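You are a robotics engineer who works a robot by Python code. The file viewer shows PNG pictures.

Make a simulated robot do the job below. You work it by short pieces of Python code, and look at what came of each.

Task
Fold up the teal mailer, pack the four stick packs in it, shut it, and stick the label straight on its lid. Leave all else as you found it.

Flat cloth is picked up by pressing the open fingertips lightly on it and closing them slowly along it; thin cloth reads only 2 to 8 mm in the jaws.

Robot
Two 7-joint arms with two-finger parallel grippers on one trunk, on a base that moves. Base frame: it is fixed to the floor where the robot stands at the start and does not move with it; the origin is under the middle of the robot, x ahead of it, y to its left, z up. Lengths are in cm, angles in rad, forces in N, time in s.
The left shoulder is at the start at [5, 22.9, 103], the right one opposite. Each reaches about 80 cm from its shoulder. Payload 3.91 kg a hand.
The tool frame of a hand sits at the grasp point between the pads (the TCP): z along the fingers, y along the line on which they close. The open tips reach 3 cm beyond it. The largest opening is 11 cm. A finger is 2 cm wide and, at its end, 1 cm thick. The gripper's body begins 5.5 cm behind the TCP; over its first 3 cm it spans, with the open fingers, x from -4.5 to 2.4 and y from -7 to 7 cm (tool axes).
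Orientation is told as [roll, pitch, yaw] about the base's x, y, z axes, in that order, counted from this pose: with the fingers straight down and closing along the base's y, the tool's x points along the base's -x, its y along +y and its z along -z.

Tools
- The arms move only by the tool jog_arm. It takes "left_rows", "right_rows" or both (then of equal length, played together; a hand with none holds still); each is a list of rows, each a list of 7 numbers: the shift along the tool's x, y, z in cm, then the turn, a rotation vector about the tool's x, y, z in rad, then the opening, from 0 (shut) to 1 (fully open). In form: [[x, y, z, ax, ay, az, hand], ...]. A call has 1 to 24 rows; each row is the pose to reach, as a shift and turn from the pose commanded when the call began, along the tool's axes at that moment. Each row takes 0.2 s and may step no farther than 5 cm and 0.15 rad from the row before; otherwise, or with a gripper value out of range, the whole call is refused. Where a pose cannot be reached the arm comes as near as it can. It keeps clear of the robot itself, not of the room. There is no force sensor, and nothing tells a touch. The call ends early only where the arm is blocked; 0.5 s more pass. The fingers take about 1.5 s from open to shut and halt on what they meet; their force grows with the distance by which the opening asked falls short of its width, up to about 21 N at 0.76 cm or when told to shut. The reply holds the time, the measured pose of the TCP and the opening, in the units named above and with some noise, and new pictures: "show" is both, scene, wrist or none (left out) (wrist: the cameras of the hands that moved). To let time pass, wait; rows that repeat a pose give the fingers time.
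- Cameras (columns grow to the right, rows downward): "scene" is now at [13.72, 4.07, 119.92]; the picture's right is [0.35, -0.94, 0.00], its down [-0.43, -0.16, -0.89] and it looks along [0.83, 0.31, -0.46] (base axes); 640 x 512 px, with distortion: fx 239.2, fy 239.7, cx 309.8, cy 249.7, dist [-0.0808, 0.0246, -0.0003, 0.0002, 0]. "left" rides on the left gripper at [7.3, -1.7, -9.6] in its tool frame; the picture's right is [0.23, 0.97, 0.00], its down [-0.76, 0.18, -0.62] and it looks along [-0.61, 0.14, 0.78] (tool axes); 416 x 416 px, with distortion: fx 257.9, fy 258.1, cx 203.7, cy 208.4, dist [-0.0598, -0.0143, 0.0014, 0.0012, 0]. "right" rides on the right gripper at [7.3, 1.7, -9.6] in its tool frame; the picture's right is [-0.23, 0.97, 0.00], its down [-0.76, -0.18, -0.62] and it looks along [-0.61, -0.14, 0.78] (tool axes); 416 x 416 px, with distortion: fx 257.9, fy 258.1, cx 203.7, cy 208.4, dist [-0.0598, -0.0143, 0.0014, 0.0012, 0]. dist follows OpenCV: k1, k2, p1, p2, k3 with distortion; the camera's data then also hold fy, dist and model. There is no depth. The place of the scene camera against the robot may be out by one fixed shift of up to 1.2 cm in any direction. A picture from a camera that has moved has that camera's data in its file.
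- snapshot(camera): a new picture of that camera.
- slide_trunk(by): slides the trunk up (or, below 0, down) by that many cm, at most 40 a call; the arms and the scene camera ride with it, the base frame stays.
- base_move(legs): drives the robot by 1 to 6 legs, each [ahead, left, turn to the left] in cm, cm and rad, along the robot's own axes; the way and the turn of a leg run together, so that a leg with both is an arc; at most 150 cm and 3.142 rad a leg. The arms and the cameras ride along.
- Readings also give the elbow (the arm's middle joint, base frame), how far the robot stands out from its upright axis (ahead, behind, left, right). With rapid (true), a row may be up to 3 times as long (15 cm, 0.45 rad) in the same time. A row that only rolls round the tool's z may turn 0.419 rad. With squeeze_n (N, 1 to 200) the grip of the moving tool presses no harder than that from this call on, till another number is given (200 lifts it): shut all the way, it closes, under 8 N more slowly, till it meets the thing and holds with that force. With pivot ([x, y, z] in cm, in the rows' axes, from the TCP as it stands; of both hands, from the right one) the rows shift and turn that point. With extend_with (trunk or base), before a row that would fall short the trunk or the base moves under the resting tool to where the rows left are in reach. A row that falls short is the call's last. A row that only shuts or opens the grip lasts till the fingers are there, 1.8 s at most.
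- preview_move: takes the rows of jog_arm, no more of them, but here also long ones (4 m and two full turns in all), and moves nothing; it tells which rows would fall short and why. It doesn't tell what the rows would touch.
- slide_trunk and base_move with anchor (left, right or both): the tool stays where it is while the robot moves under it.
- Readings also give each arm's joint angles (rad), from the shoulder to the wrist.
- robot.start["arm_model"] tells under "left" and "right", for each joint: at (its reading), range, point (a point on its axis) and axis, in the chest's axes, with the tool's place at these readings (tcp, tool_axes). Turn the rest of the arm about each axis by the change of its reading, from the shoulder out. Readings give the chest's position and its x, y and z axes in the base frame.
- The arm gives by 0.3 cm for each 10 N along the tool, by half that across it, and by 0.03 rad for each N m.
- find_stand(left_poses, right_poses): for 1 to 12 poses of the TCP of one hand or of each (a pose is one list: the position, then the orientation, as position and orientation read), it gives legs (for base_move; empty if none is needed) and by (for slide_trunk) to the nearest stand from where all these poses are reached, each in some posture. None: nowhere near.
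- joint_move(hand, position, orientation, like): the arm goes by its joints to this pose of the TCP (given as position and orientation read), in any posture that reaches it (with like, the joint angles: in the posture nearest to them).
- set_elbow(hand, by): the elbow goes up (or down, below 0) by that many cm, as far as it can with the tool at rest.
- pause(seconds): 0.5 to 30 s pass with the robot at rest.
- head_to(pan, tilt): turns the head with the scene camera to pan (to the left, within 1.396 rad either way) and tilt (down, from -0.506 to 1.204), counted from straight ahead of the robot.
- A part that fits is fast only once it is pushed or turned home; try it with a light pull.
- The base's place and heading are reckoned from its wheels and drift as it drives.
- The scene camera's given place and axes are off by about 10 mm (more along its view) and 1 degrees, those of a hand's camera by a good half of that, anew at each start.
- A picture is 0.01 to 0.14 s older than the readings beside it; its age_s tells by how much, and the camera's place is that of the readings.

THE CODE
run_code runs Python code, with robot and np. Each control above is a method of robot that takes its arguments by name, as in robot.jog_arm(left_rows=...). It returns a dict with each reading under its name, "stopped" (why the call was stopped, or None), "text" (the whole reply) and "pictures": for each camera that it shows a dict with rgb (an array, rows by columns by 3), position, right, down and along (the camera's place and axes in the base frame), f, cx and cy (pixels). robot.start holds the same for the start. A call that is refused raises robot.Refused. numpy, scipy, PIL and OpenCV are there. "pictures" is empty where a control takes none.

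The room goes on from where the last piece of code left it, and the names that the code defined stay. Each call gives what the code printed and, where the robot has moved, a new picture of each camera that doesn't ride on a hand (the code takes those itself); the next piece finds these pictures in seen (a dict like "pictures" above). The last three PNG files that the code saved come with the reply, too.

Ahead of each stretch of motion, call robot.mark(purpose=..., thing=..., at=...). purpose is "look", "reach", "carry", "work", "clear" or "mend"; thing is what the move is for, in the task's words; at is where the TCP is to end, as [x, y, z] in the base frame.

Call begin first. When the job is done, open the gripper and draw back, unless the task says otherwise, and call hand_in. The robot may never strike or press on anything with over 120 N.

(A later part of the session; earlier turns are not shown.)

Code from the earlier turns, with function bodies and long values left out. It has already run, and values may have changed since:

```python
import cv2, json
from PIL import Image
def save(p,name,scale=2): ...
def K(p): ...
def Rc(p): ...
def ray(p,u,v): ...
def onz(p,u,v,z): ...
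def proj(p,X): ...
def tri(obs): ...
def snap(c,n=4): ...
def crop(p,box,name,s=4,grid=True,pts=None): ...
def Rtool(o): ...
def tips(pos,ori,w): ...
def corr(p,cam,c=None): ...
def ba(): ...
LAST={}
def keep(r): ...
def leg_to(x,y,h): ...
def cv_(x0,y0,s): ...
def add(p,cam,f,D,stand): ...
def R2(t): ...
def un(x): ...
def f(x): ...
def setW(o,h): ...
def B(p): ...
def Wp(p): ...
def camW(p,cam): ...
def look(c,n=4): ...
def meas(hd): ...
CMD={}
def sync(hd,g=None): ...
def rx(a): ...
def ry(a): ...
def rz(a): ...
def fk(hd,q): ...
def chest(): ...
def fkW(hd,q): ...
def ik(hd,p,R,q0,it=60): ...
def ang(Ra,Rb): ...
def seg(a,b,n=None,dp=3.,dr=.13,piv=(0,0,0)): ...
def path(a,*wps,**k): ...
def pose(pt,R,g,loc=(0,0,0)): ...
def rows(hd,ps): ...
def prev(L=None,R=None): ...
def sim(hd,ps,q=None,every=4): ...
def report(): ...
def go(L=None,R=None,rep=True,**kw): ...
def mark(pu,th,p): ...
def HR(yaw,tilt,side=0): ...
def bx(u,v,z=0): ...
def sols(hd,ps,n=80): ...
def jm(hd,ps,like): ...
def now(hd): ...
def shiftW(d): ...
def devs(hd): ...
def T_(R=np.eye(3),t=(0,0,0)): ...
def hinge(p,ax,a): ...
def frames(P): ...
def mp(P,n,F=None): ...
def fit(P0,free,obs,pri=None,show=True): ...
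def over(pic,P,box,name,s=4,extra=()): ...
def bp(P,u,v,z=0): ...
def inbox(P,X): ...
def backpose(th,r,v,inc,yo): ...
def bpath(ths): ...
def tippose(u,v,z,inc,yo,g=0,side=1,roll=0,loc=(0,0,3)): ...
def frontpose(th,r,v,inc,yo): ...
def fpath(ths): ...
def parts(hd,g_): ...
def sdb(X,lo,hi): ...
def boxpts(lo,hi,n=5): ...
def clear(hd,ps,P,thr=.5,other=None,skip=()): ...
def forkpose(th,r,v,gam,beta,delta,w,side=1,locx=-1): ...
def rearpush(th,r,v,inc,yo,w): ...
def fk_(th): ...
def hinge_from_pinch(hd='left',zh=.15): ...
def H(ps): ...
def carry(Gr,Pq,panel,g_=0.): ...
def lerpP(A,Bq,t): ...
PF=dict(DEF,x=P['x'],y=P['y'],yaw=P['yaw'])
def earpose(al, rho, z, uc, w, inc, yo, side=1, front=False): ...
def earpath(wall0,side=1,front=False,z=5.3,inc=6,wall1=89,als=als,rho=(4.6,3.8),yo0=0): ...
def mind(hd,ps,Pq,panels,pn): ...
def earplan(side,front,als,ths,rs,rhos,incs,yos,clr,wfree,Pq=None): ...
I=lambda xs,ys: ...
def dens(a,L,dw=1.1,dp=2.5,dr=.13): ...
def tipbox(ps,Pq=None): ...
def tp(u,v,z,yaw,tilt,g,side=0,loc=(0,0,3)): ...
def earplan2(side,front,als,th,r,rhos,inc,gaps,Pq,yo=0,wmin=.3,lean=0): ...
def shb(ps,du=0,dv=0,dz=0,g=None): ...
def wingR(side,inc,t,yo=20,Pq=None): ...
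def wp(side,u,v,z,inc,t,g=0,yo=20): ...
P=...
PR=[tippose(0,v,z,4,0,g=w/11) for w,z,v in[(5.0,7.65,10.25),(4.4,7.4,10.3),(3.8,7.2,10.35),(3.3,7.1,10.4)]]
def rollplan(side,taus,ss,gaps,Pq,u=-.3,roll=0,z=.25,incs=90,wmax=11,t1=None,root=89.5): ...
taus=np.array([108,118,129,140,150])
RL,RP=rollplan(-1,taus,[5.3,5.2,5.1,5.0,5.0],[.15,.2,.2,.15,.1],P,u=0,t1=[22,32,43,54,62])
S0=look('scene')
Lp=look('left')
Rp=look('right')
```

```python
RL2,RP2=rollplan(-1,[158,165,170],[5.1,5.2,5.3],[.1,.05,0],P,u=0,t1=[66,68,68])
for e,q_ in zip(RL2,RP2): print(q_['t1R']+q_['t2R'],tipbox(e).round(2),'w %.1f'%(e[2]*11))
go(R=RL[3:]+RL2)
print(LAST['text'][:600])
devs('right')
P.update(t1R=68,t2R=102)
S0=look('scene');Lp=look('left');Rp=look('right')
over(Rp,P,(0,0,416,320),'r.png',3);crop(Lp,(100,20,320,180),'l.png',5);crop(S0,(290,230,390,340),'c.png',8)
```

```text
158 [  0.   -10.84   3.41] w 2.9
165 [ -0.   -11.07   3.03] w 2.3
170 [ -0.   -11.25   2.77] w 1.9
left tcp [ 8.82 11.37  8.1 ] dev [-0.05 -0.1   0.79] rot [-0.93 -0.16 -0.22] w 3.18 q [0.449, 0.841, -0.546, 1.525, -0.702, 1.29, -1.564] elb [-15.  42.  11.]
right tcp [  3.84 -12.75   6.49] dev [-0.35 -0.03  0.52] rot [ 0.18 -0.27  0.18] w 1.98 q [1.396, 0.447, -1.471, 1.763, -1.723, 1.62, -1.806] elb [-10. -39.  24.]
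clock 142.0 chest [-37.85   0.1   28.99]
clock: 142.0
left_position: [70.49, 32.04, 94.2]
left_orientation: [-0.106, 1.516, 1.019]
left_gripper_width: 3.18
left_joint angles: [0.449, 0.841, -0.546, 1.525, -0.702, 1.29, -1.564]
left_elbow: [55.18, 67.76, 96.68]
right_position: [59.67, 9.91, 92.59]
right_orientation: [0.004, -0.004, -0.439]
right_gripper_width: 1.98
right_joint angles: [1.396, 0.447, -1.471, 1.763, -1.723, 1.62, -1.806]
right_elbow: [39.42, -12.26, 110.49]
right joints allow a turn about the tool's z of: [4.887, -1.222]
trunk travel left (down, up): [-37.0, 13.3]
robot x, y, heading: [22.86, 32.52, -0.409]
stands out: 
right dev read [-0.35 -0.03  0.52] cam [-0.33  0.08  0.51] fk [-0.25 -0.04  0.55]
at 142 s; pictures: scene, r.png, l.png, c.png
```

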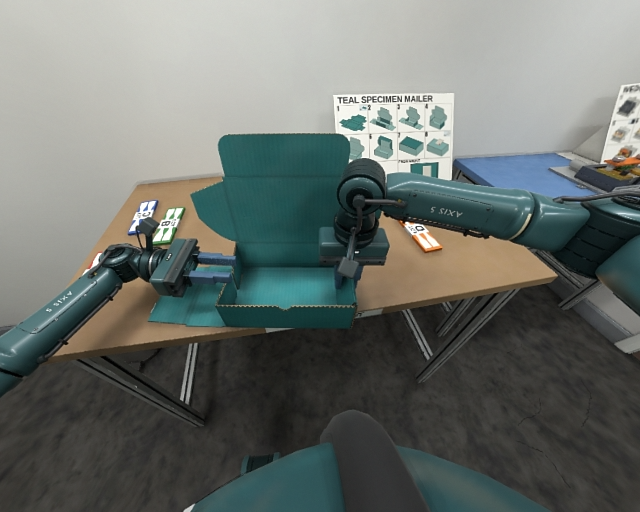

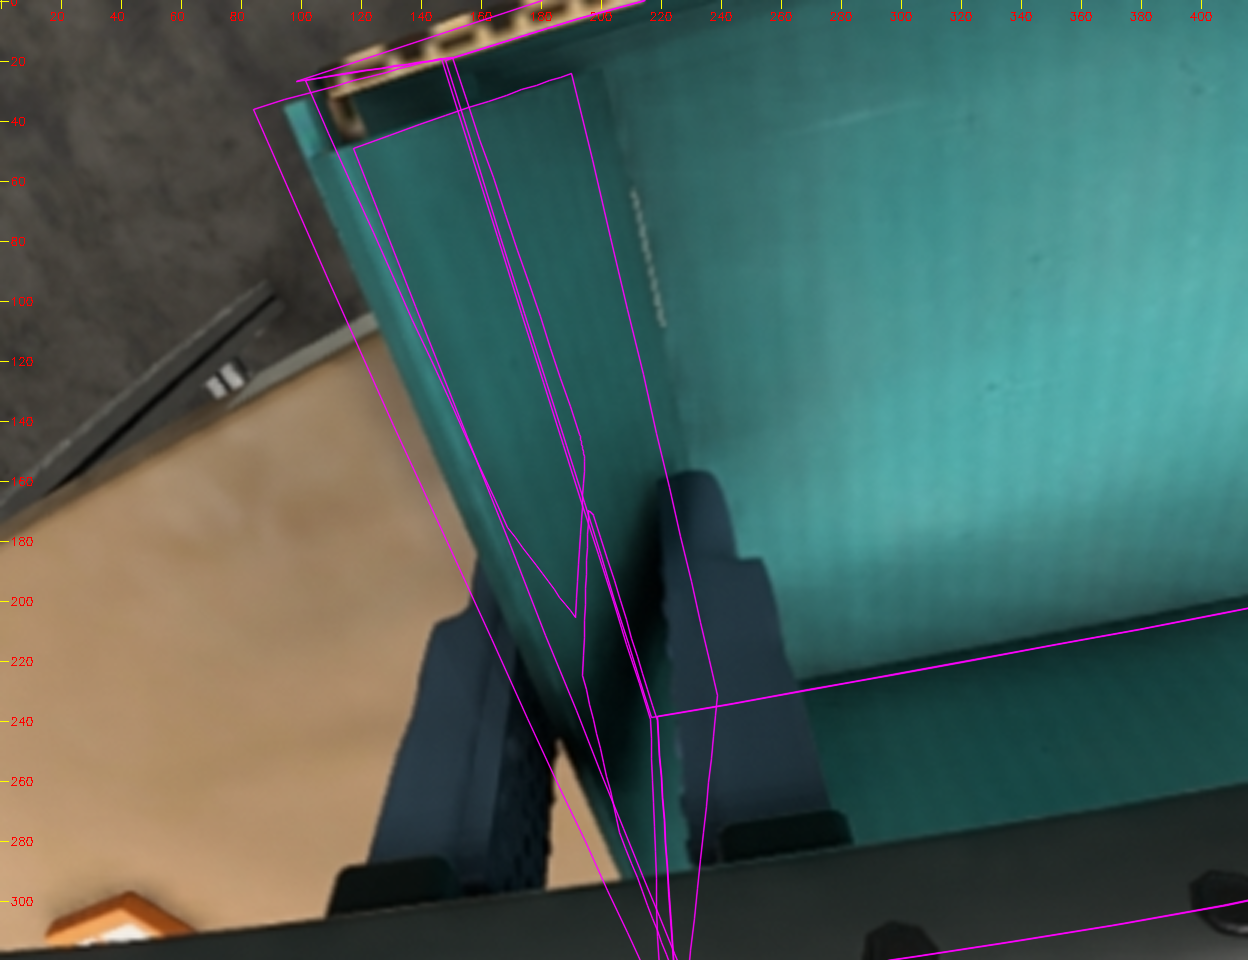

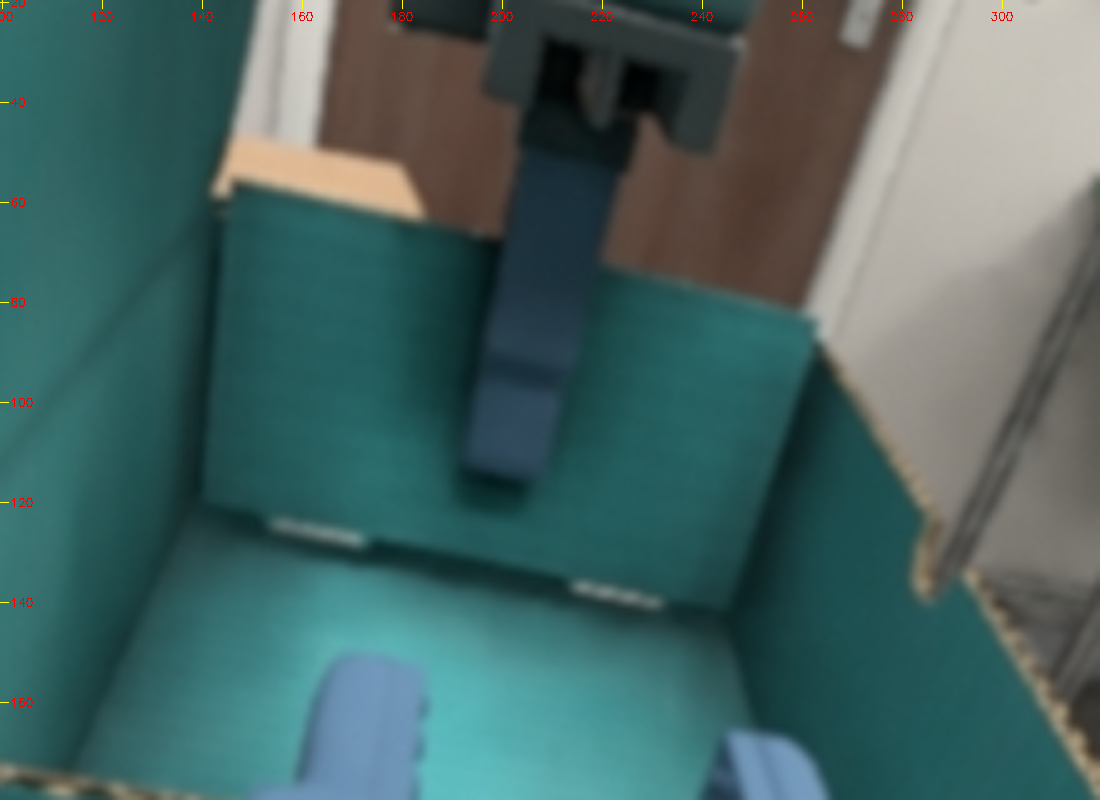

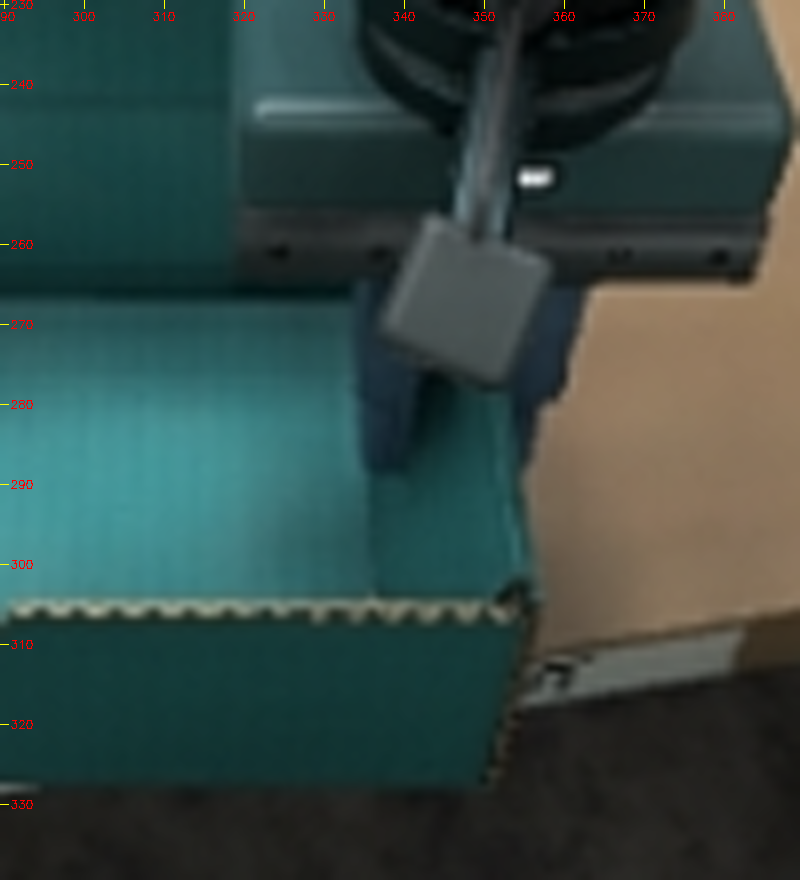

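```python
Rv=HR(PF['yaw'],0)
def vp(u,v,z,w,R=None): return pose(bp(PF,u,v,z),Rv if R is None else R,w/11,(0,0,3))
mark('work','press right inner wall out and down till its tabs click',vp(0,-11.65,2.6,0)[0])
go(R=[vp(0,-11.45,3.25,1.4),vp(0,-11.6,3.35,.8),vp(0,-11.6,3.35,0)])
print(LAST['text'])
devs('right')
S0=look('scene');Lp=look('left');Rp=look('right')
crop(Rp,(40,0,300,300),'r.png',4);crop(Lp,(100,20,320,180),'l.png',5)
```

```text
left tcp [ 8.84 11.36  8.1 ] dev [-0.04 -0.1   0.79] rot [-0.91 -0.1  -0.45] w 3.14 q [0.449, 0.841, -0.546, 1.527, -0.702, 1.29, -1.564] elb [-15.  42.  11.]
right tcp [  3.88 -13.1    6.39] dev [-0.25 -0.04  0.04] rot [0.03 0.17 0.01] w 1.45 q [1.398, 0.452, -1.471, 1.766, -1.717, 1.623, -1.808] elb [-10. -40.  24.]
clock 143.1 chest [-37.79   0.11  28.98]
clock: 143.1
left_position: [70.5, 32.03, 94.2]
left_orientation: [-0.087, 1.516, 1.034]
left_gripper_width: 3.14
left_joint angles: [0.449, 0.841, -0.546, 1.527, -0.702, 1.29, -1.564]
left_elbow: [55.18, 67.76, 96.68]
right_position: [59.62, 9.56, 92.49]
right_orientation: [0.0, 0.003, -0.442]
right_gripper_width: 1.45
right_joint angles: [1.398, 0.452, -1.471, 1.766, -1.717, 1.623, -1.808]
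right_elbow: [39.33, -12.64, 110.36]
right joints allow a turn about the tool's z of: [4.887, -1.047]
trunk travel left (down, up): [-37.0, 13.3]
robot x, y, heading: [22.86, 32.52, -0.409]
stands out: [50.1, 29.5, 52.4, 40.4]
chest position: [22.54, 32.71, 115.08]
chest axes: [[0.9168, -0.3994, 0.0008], [0.3994, 0.9168, 0.0001], [-0.0008, 0.0003, 1.0]]
head pan, tilt: [0.0, 0.75]
right dev read [-0.25 -0.04  0.04] cam [-0.3  -0.06  0.18] fk [-0.24  0.13  0.21]
at 145 s; pictures: scene, r.png, l.png
```

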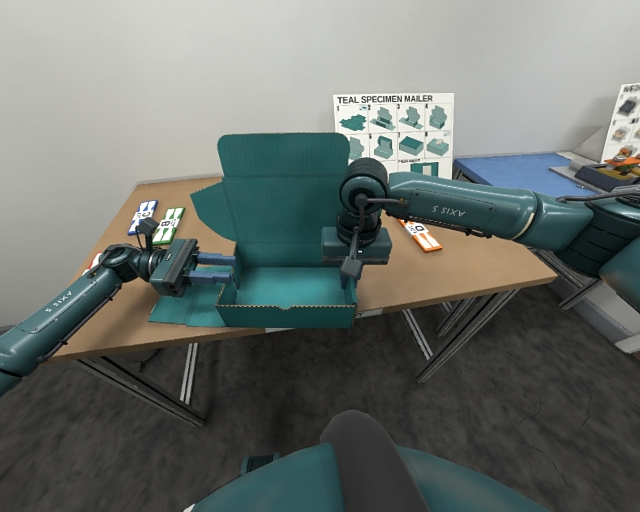

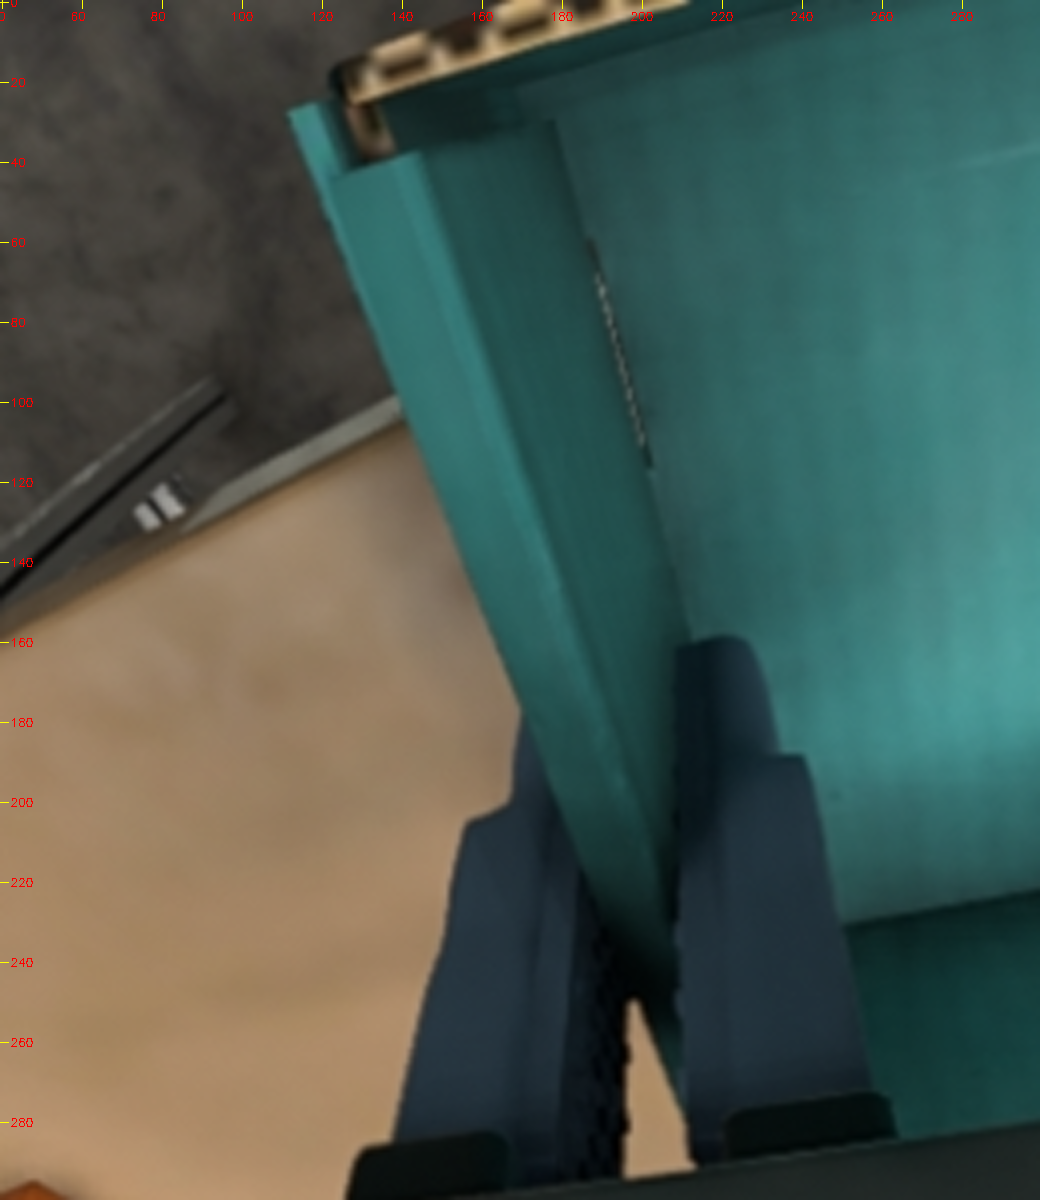

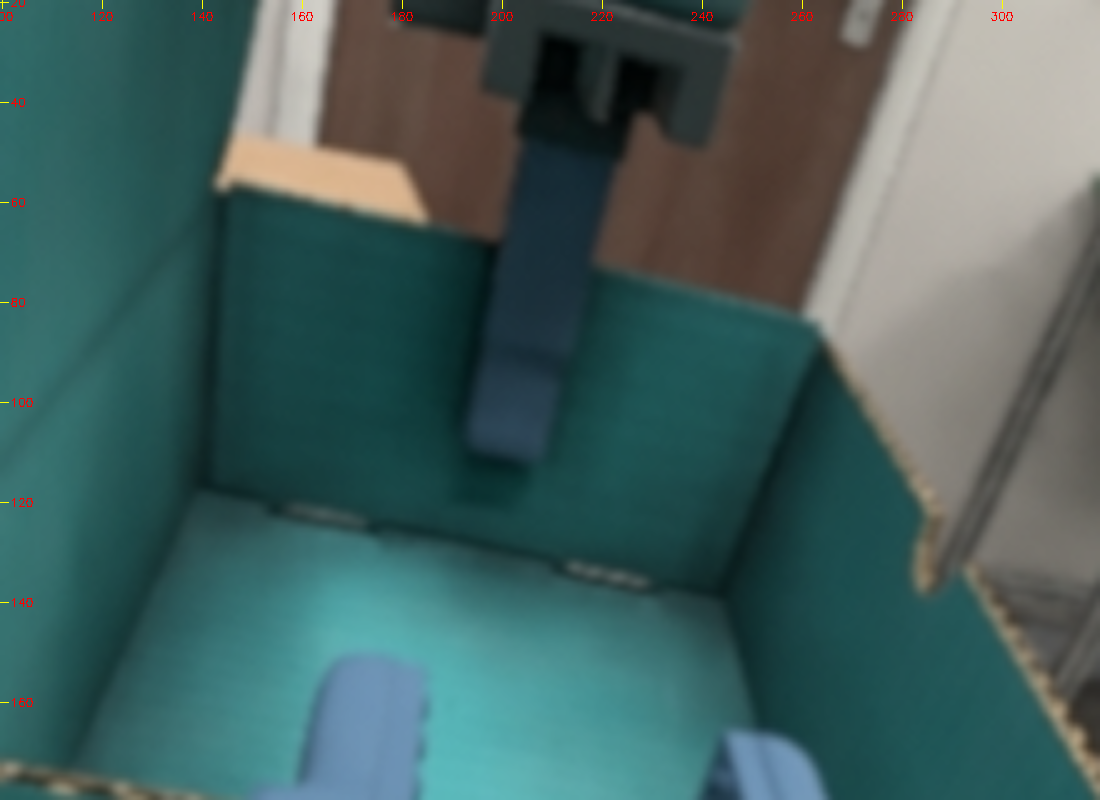

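```python
r=robot.snapshot(camera='left');print(r['text'])
Lp=look('left',8);crop(Lp,(130,100,260,160),'l.png',9)
Rp=look('right',8);crop(Rp,(100,0,230,170),'r.png',7)
```

```text
taken
at 145 s; pictures: l.png, r.png
```

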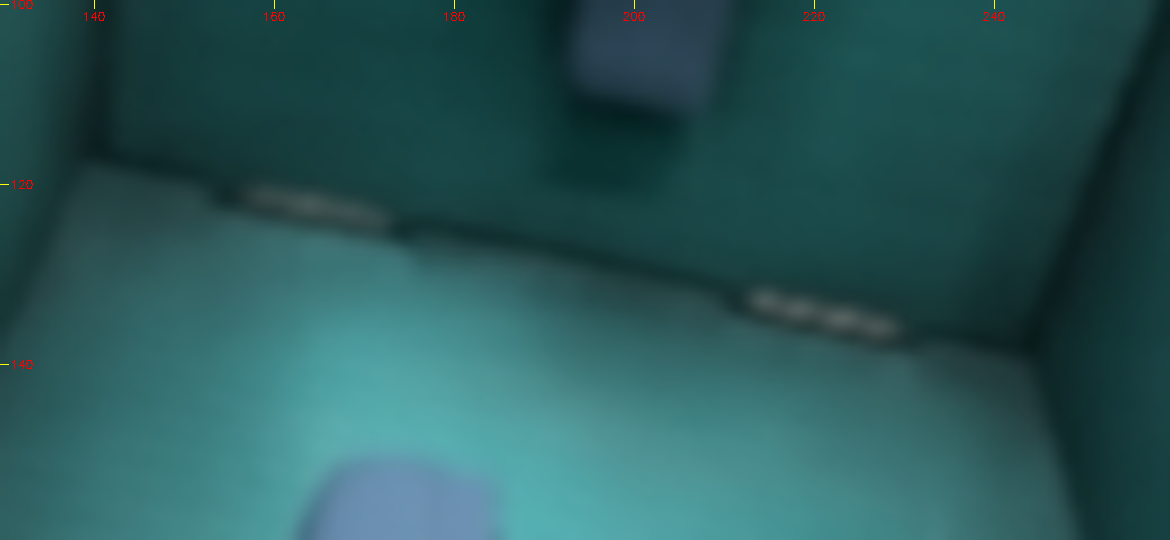

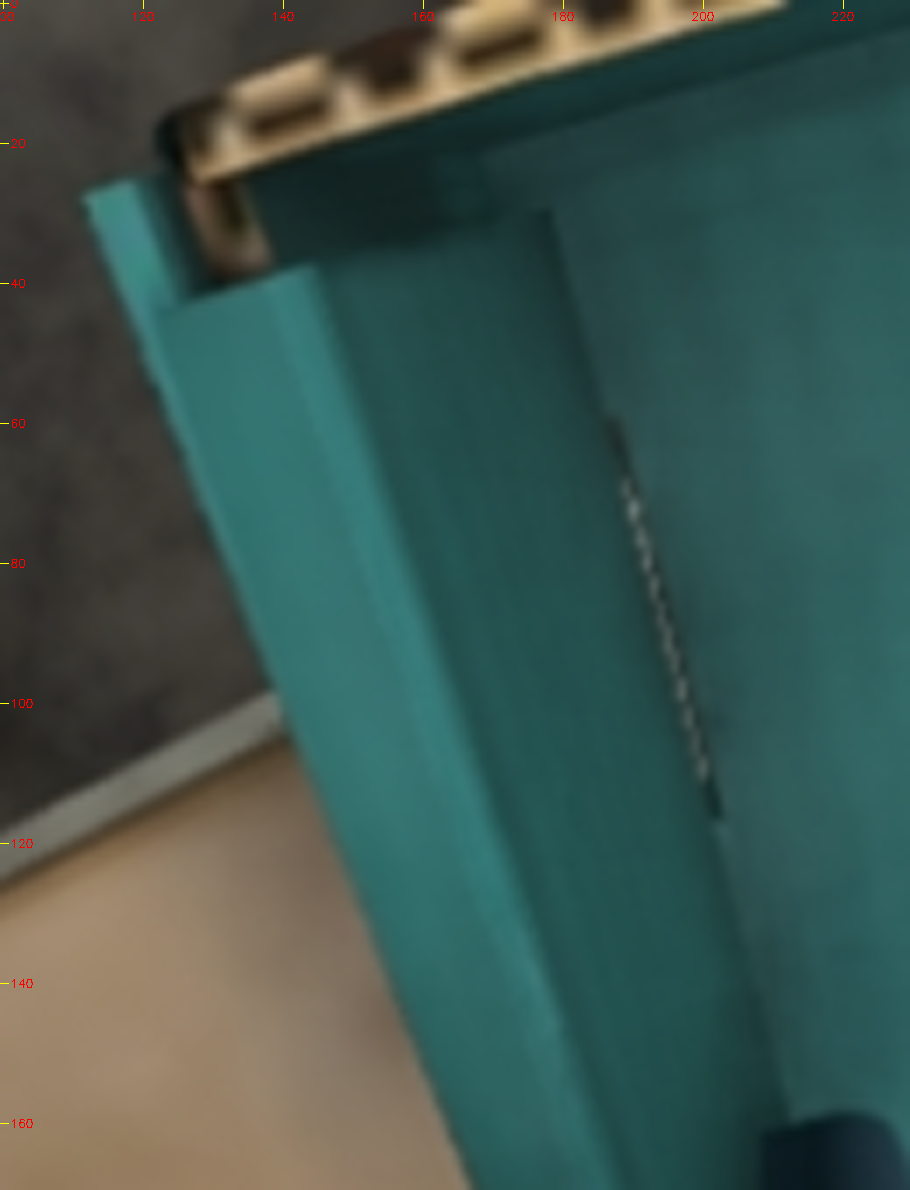

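```python
go(R=[vp(0,-11.65,2.9,0),vp(0,-11.68,2.45,0)])
print(LAST['text'])
devs('right')
Lp=look('left',8);crop(Lp,(130,100,260,160),'l.png',9)
Rp=look('right',8);crop(Rp,(100,0,230,170),'r.png',7)
```

```text
left tcp [ 8.83 11.34  8.1 ] dev [-0.04 -0.13  0.79] rot [-0.82 -0.2  -0.05] w 3.14 q [0.449, 0.841, -0.546, 1.524, -0.703, 1.288, -1.566] elb [-15.  42.  10.]
right tcp [  3.85 -13.35   6.44] dev [-0.26 -0.2   0.99] rot [-0.25  0.22  0.18] w 0.84 q [1.395, 0.457, -1.473, 1.763, -1.719, 1.623, -1.819] elb [-10. -40.  24.]
clock 146.0 chest [-37.78  -0.06  29.05]
clock: 146.0
left_position: [70.49, 32.01, 94.2]
left_orientation: [-0.107, 1.514, 1.021]
left_gripper_width: 3.14
left_joint angles: [0.449, 0.841, -0.546, 1.524, -0.703, 1.288, -1.566]
left_elbow: [55.47, 67.54, 96.59]
right_position: [59.53, 9.33, 92.54]
right_orientation: [-0.005, 0.003, -0.439]
right_gripper_width: 0.84
right_joint angles: [1.395, 0.457, -1.473, 1.763, -1.719, 1.623, -1.819]
right_elbow: [39.13, -12.64, 110.32]
right joints allow a turn about the tool's z of: [4.887, -1.222]
trunk travel left (down, up): [-37.0, 13.3]
robot x, y, heading: [22.86, 32.51, -0.41]
stands out: [50.0, 29.5, 52.4, 40.6]
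chest position: [22.51, 32.54, 115.15]
chest axes: [[0.9167, -0.3996, 0.0018], [0.3996, 0.9167, 0.0006], [-0.0018, 0.0002, 1.0]]
head pan, tilt: [0.0, 0.75]
right dev read [-0.26 -0.2   0.99] cam [-0.32 -0.26  0.98] fk [-0.14 -0.26  1.01]
at 146 s; pictures: scene, l.png, r.png
```

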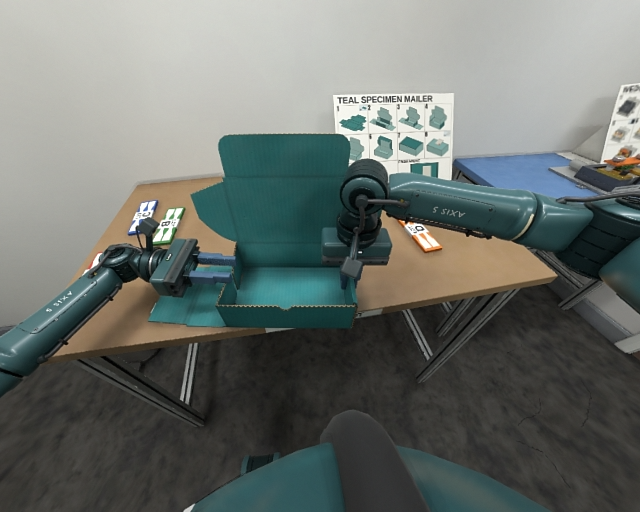

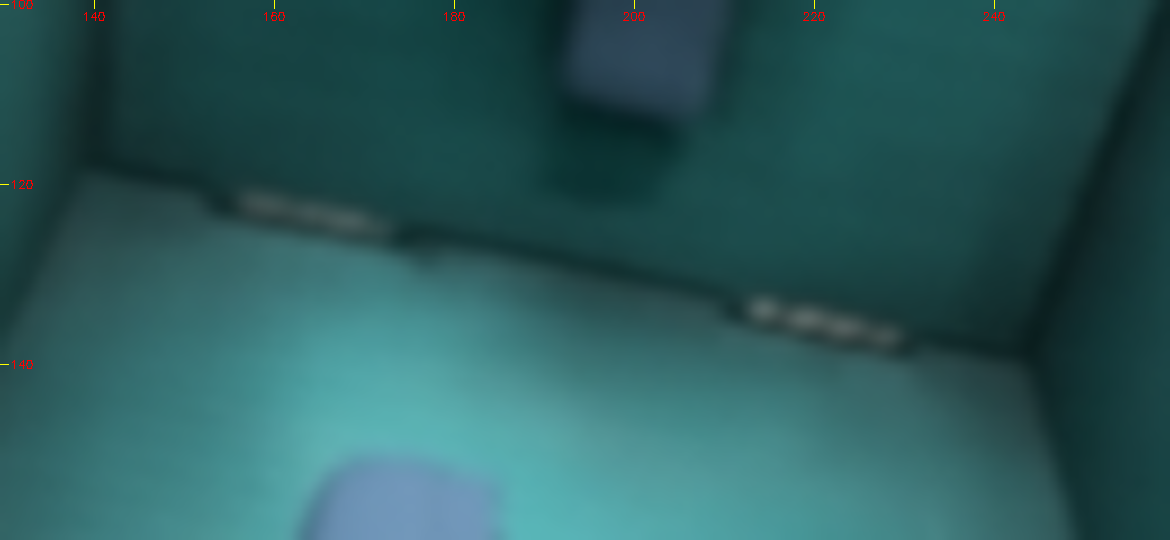

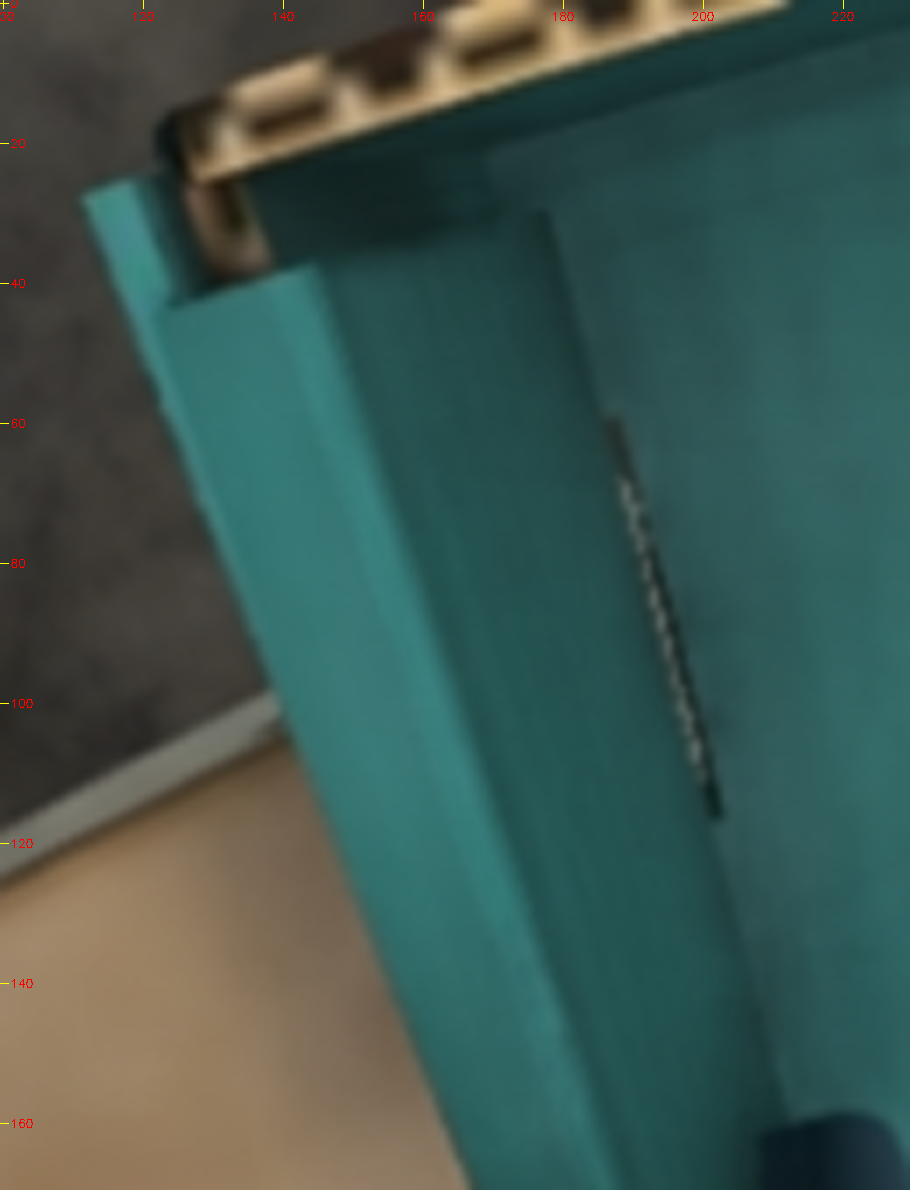

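```python
La,Ra=Lp,Rp
go(R=[vp(0,-11.68,2.2,0),vp(0,-11.68,1.9,0),vp(0,-11.68,1.6,0)],squeeze_n=9)
devs('right')
Lp=look('left',8);crop(Lp,(130,40,290,160),'l.png',7);crop(La,(130,40,290,160),'l0.png',7)
Rp=look('right',8);crop(Rp,(100,0,230,170),'r.png',7)
```

```text
left tcp [ 8.83 11.35  8.1 ] dev [-0.04 -0.12  0.79] rot [-0.77 -0.22 -0.22] w 3.19 q [0.449, 0.841, -0.546, 1.525, -0.703, 1.288, -1.564] elb [-15.  42.  10.]
right tcp [  3.97 -13.3    5.55] dev [-0.14 -0.15  0.95] rot [-0.25 -0.07 -0.1 ] w 0.91 q [1.382, 0.457, -1.484, 1.759, -1.738, 1.607, -1.817] elb [-10. -40.  24.]
clock 147.0 chest [-37.78  -0.07  29.02]
right dev read [-0.14 -0.15  0.95] cam [-0.13 -0.22  0.9 ] fk [-0.05 -0.29  0.97]
at 147 s; pictures: scene, l.png, l0.png, r.png
```

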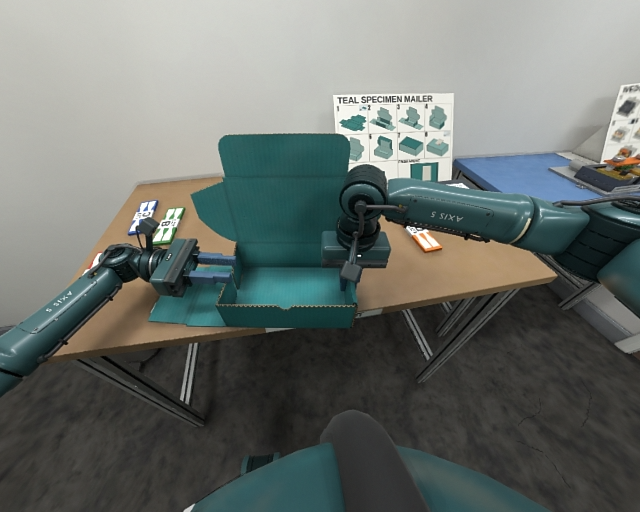

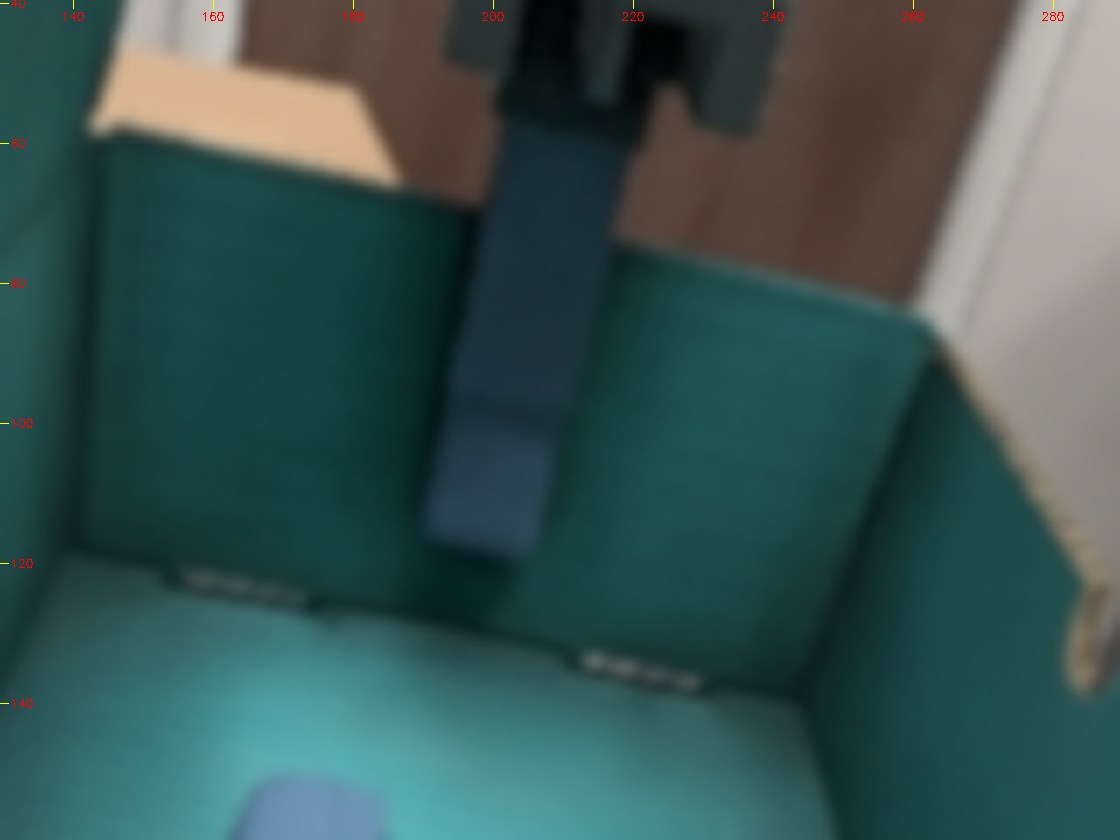

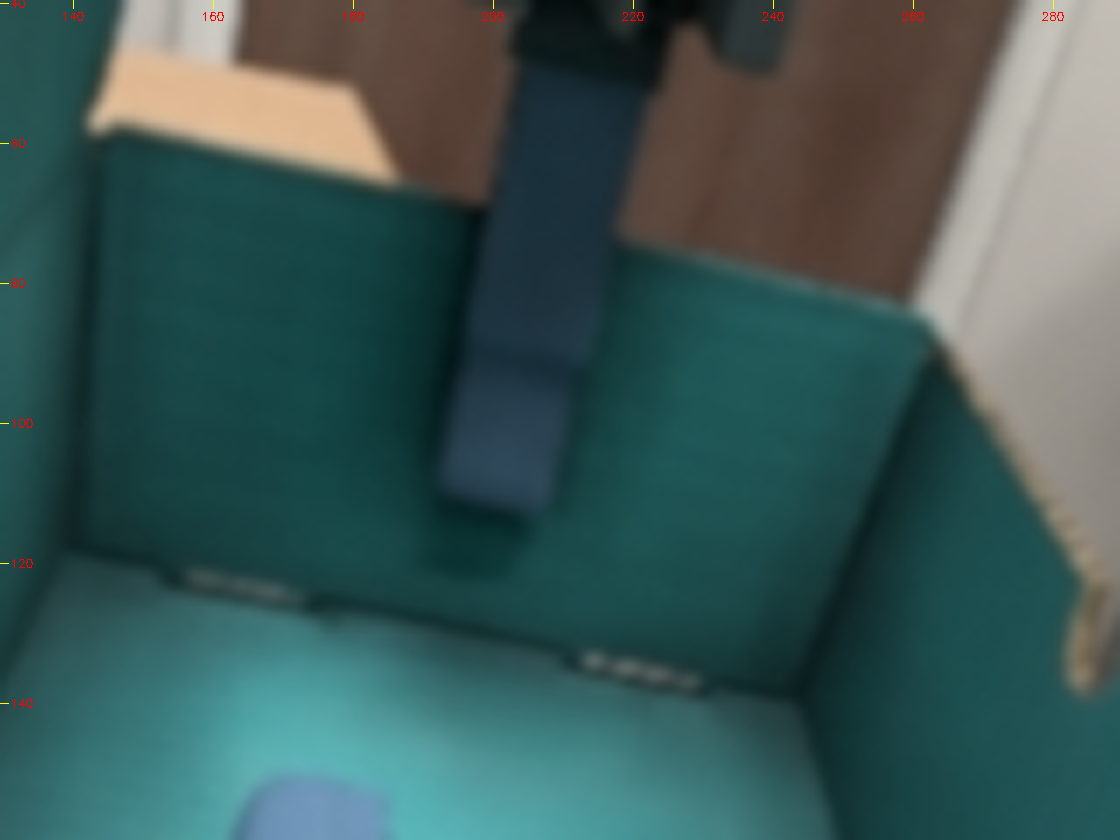

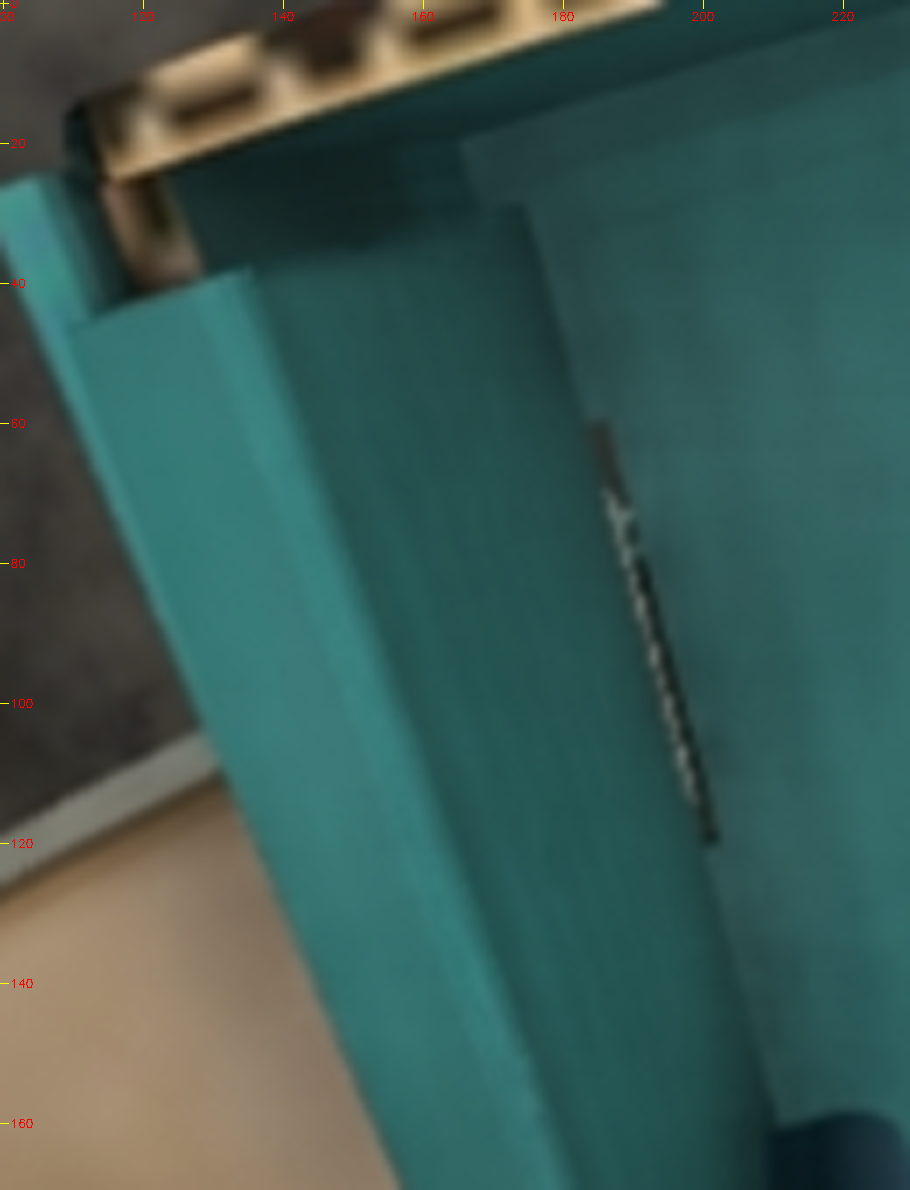

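```python
La=Lp
mark('work','check that the right wall of the teal mailer stays locked',vp(0,-11.65,2.6,0)[0])
go(R=[vp(0,-11.68,2.3,1.0),vp(0,-11.5,2.6,2.0),vp(0,-11.4,2.9,2.8)],squeeze_n=200)
Lp=look('left',8);crop(Lp,(130,40,290,160),'l.png',7)
Rp=look('right',8);crop(Rp,(60,0,280,250),'r.png',4)
```

```text
left tcp [ 8.84 11.38  8.09] dev [-0.03 -0.09  0.78] rot [-0.74 -0.15 -0.27] w 3.15 q [0.449, 0.841, -0.546, 1.527, -0.702, 1.29, -1.564] elb [-15.  42.  10.]
right tcp [  3.99 -12.92   6.16] dev [-0.18 -0.05  0.26] rot [-0.01  0.24 -0.33] w 2.9 q [1.393, 0.447, -1.475, 1.756, -1.723, 1.62, -1.805] elb [-10. -39.  24.]
clock 148.0 chest [-37.74   0.08  28.96]
at 148 s; pictures: scene, l.png, r.png
```

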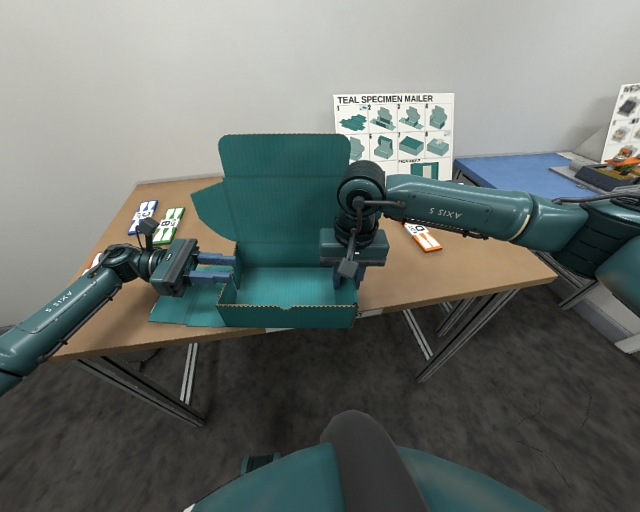

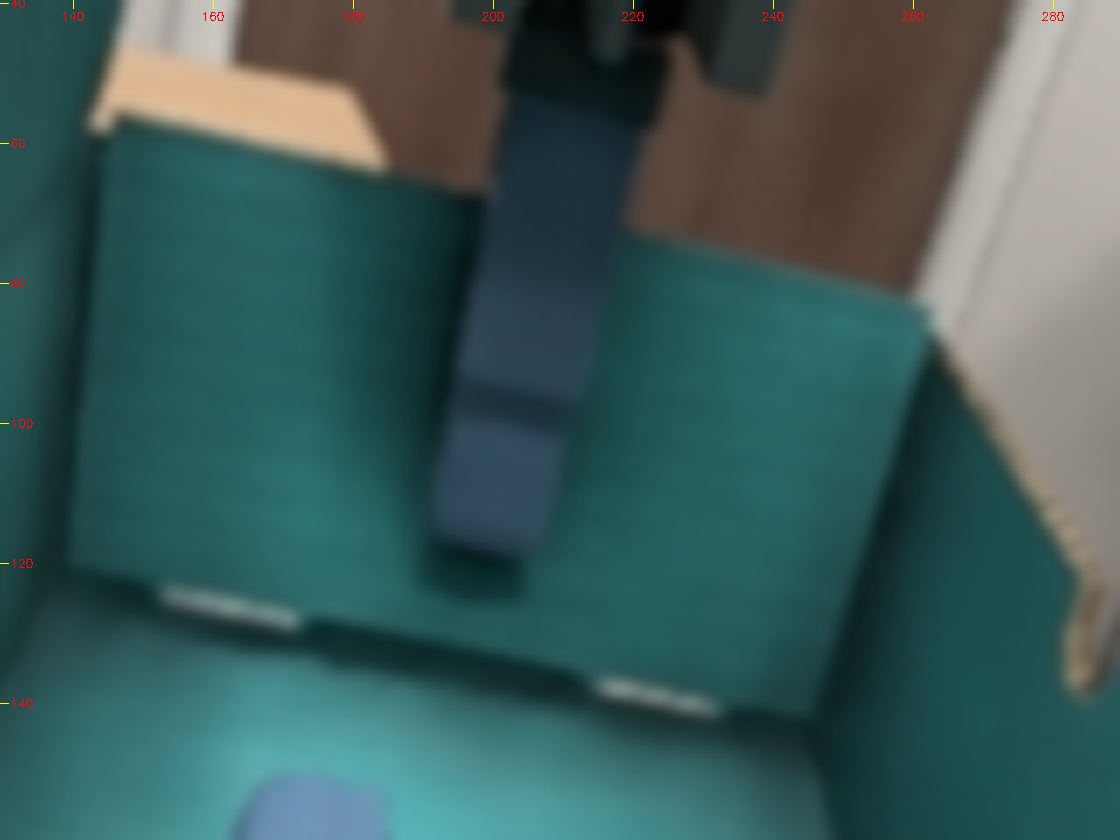

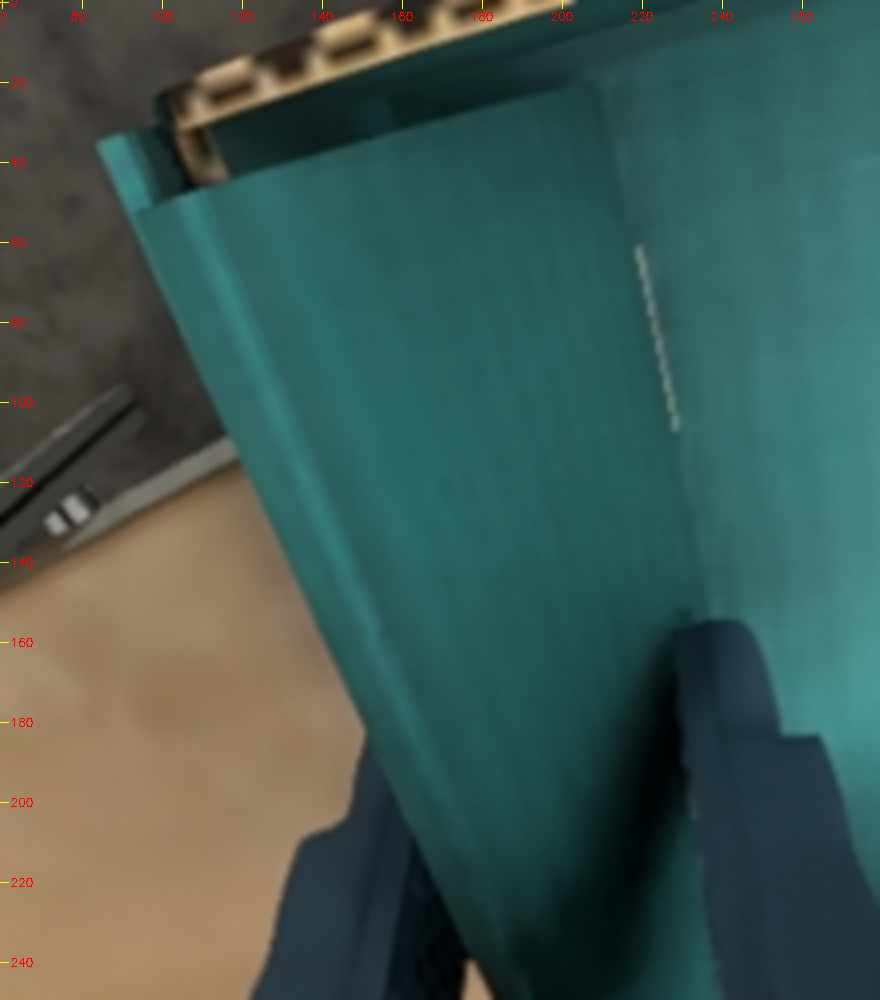

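```python
S0=look('scene',8)
def toolover(pic,hd,box,name,s,extra=()):
    crop(pic,box,name,s);im=np.array(Image.open(name));p,R=now(hd)[:2];pr=parts(hd,LAST[hd+'_gripper_width']/11)
    for k,(lo,hi) in list(pr.items())+list(extra):
        if k in('wj','wrist'): continue
        C=np.array([[x,y,z] for x in(lo[0],hi[0]) for y in(lo[1],hi[1]) for z in(lo[2],hi[2])]);uv=(proj(pic,p+C@R.T)-box[:2]+.5)*s
        for i in range(8):
            for b in(1,2,4):
                if not i&b: cv2.line(im,tuple(uv[i].astype(int)),tuple(uv[i|b].astype(int)),(255,255,0) if k=='cam' else (255,0,255),1,cv2.LINE_AA)
    Image.fromarray(im).save(name)
toolover(S0,'left',(120,205,250,305),'a.png',9)
toolover(S0,'right',(300,210,400,300),'b.png',9)
toolover(Lp,'right',(140,0,300,130),'c.png',7)
```

```text
at 148 s; pictures: a.png, b.png, c.png
```

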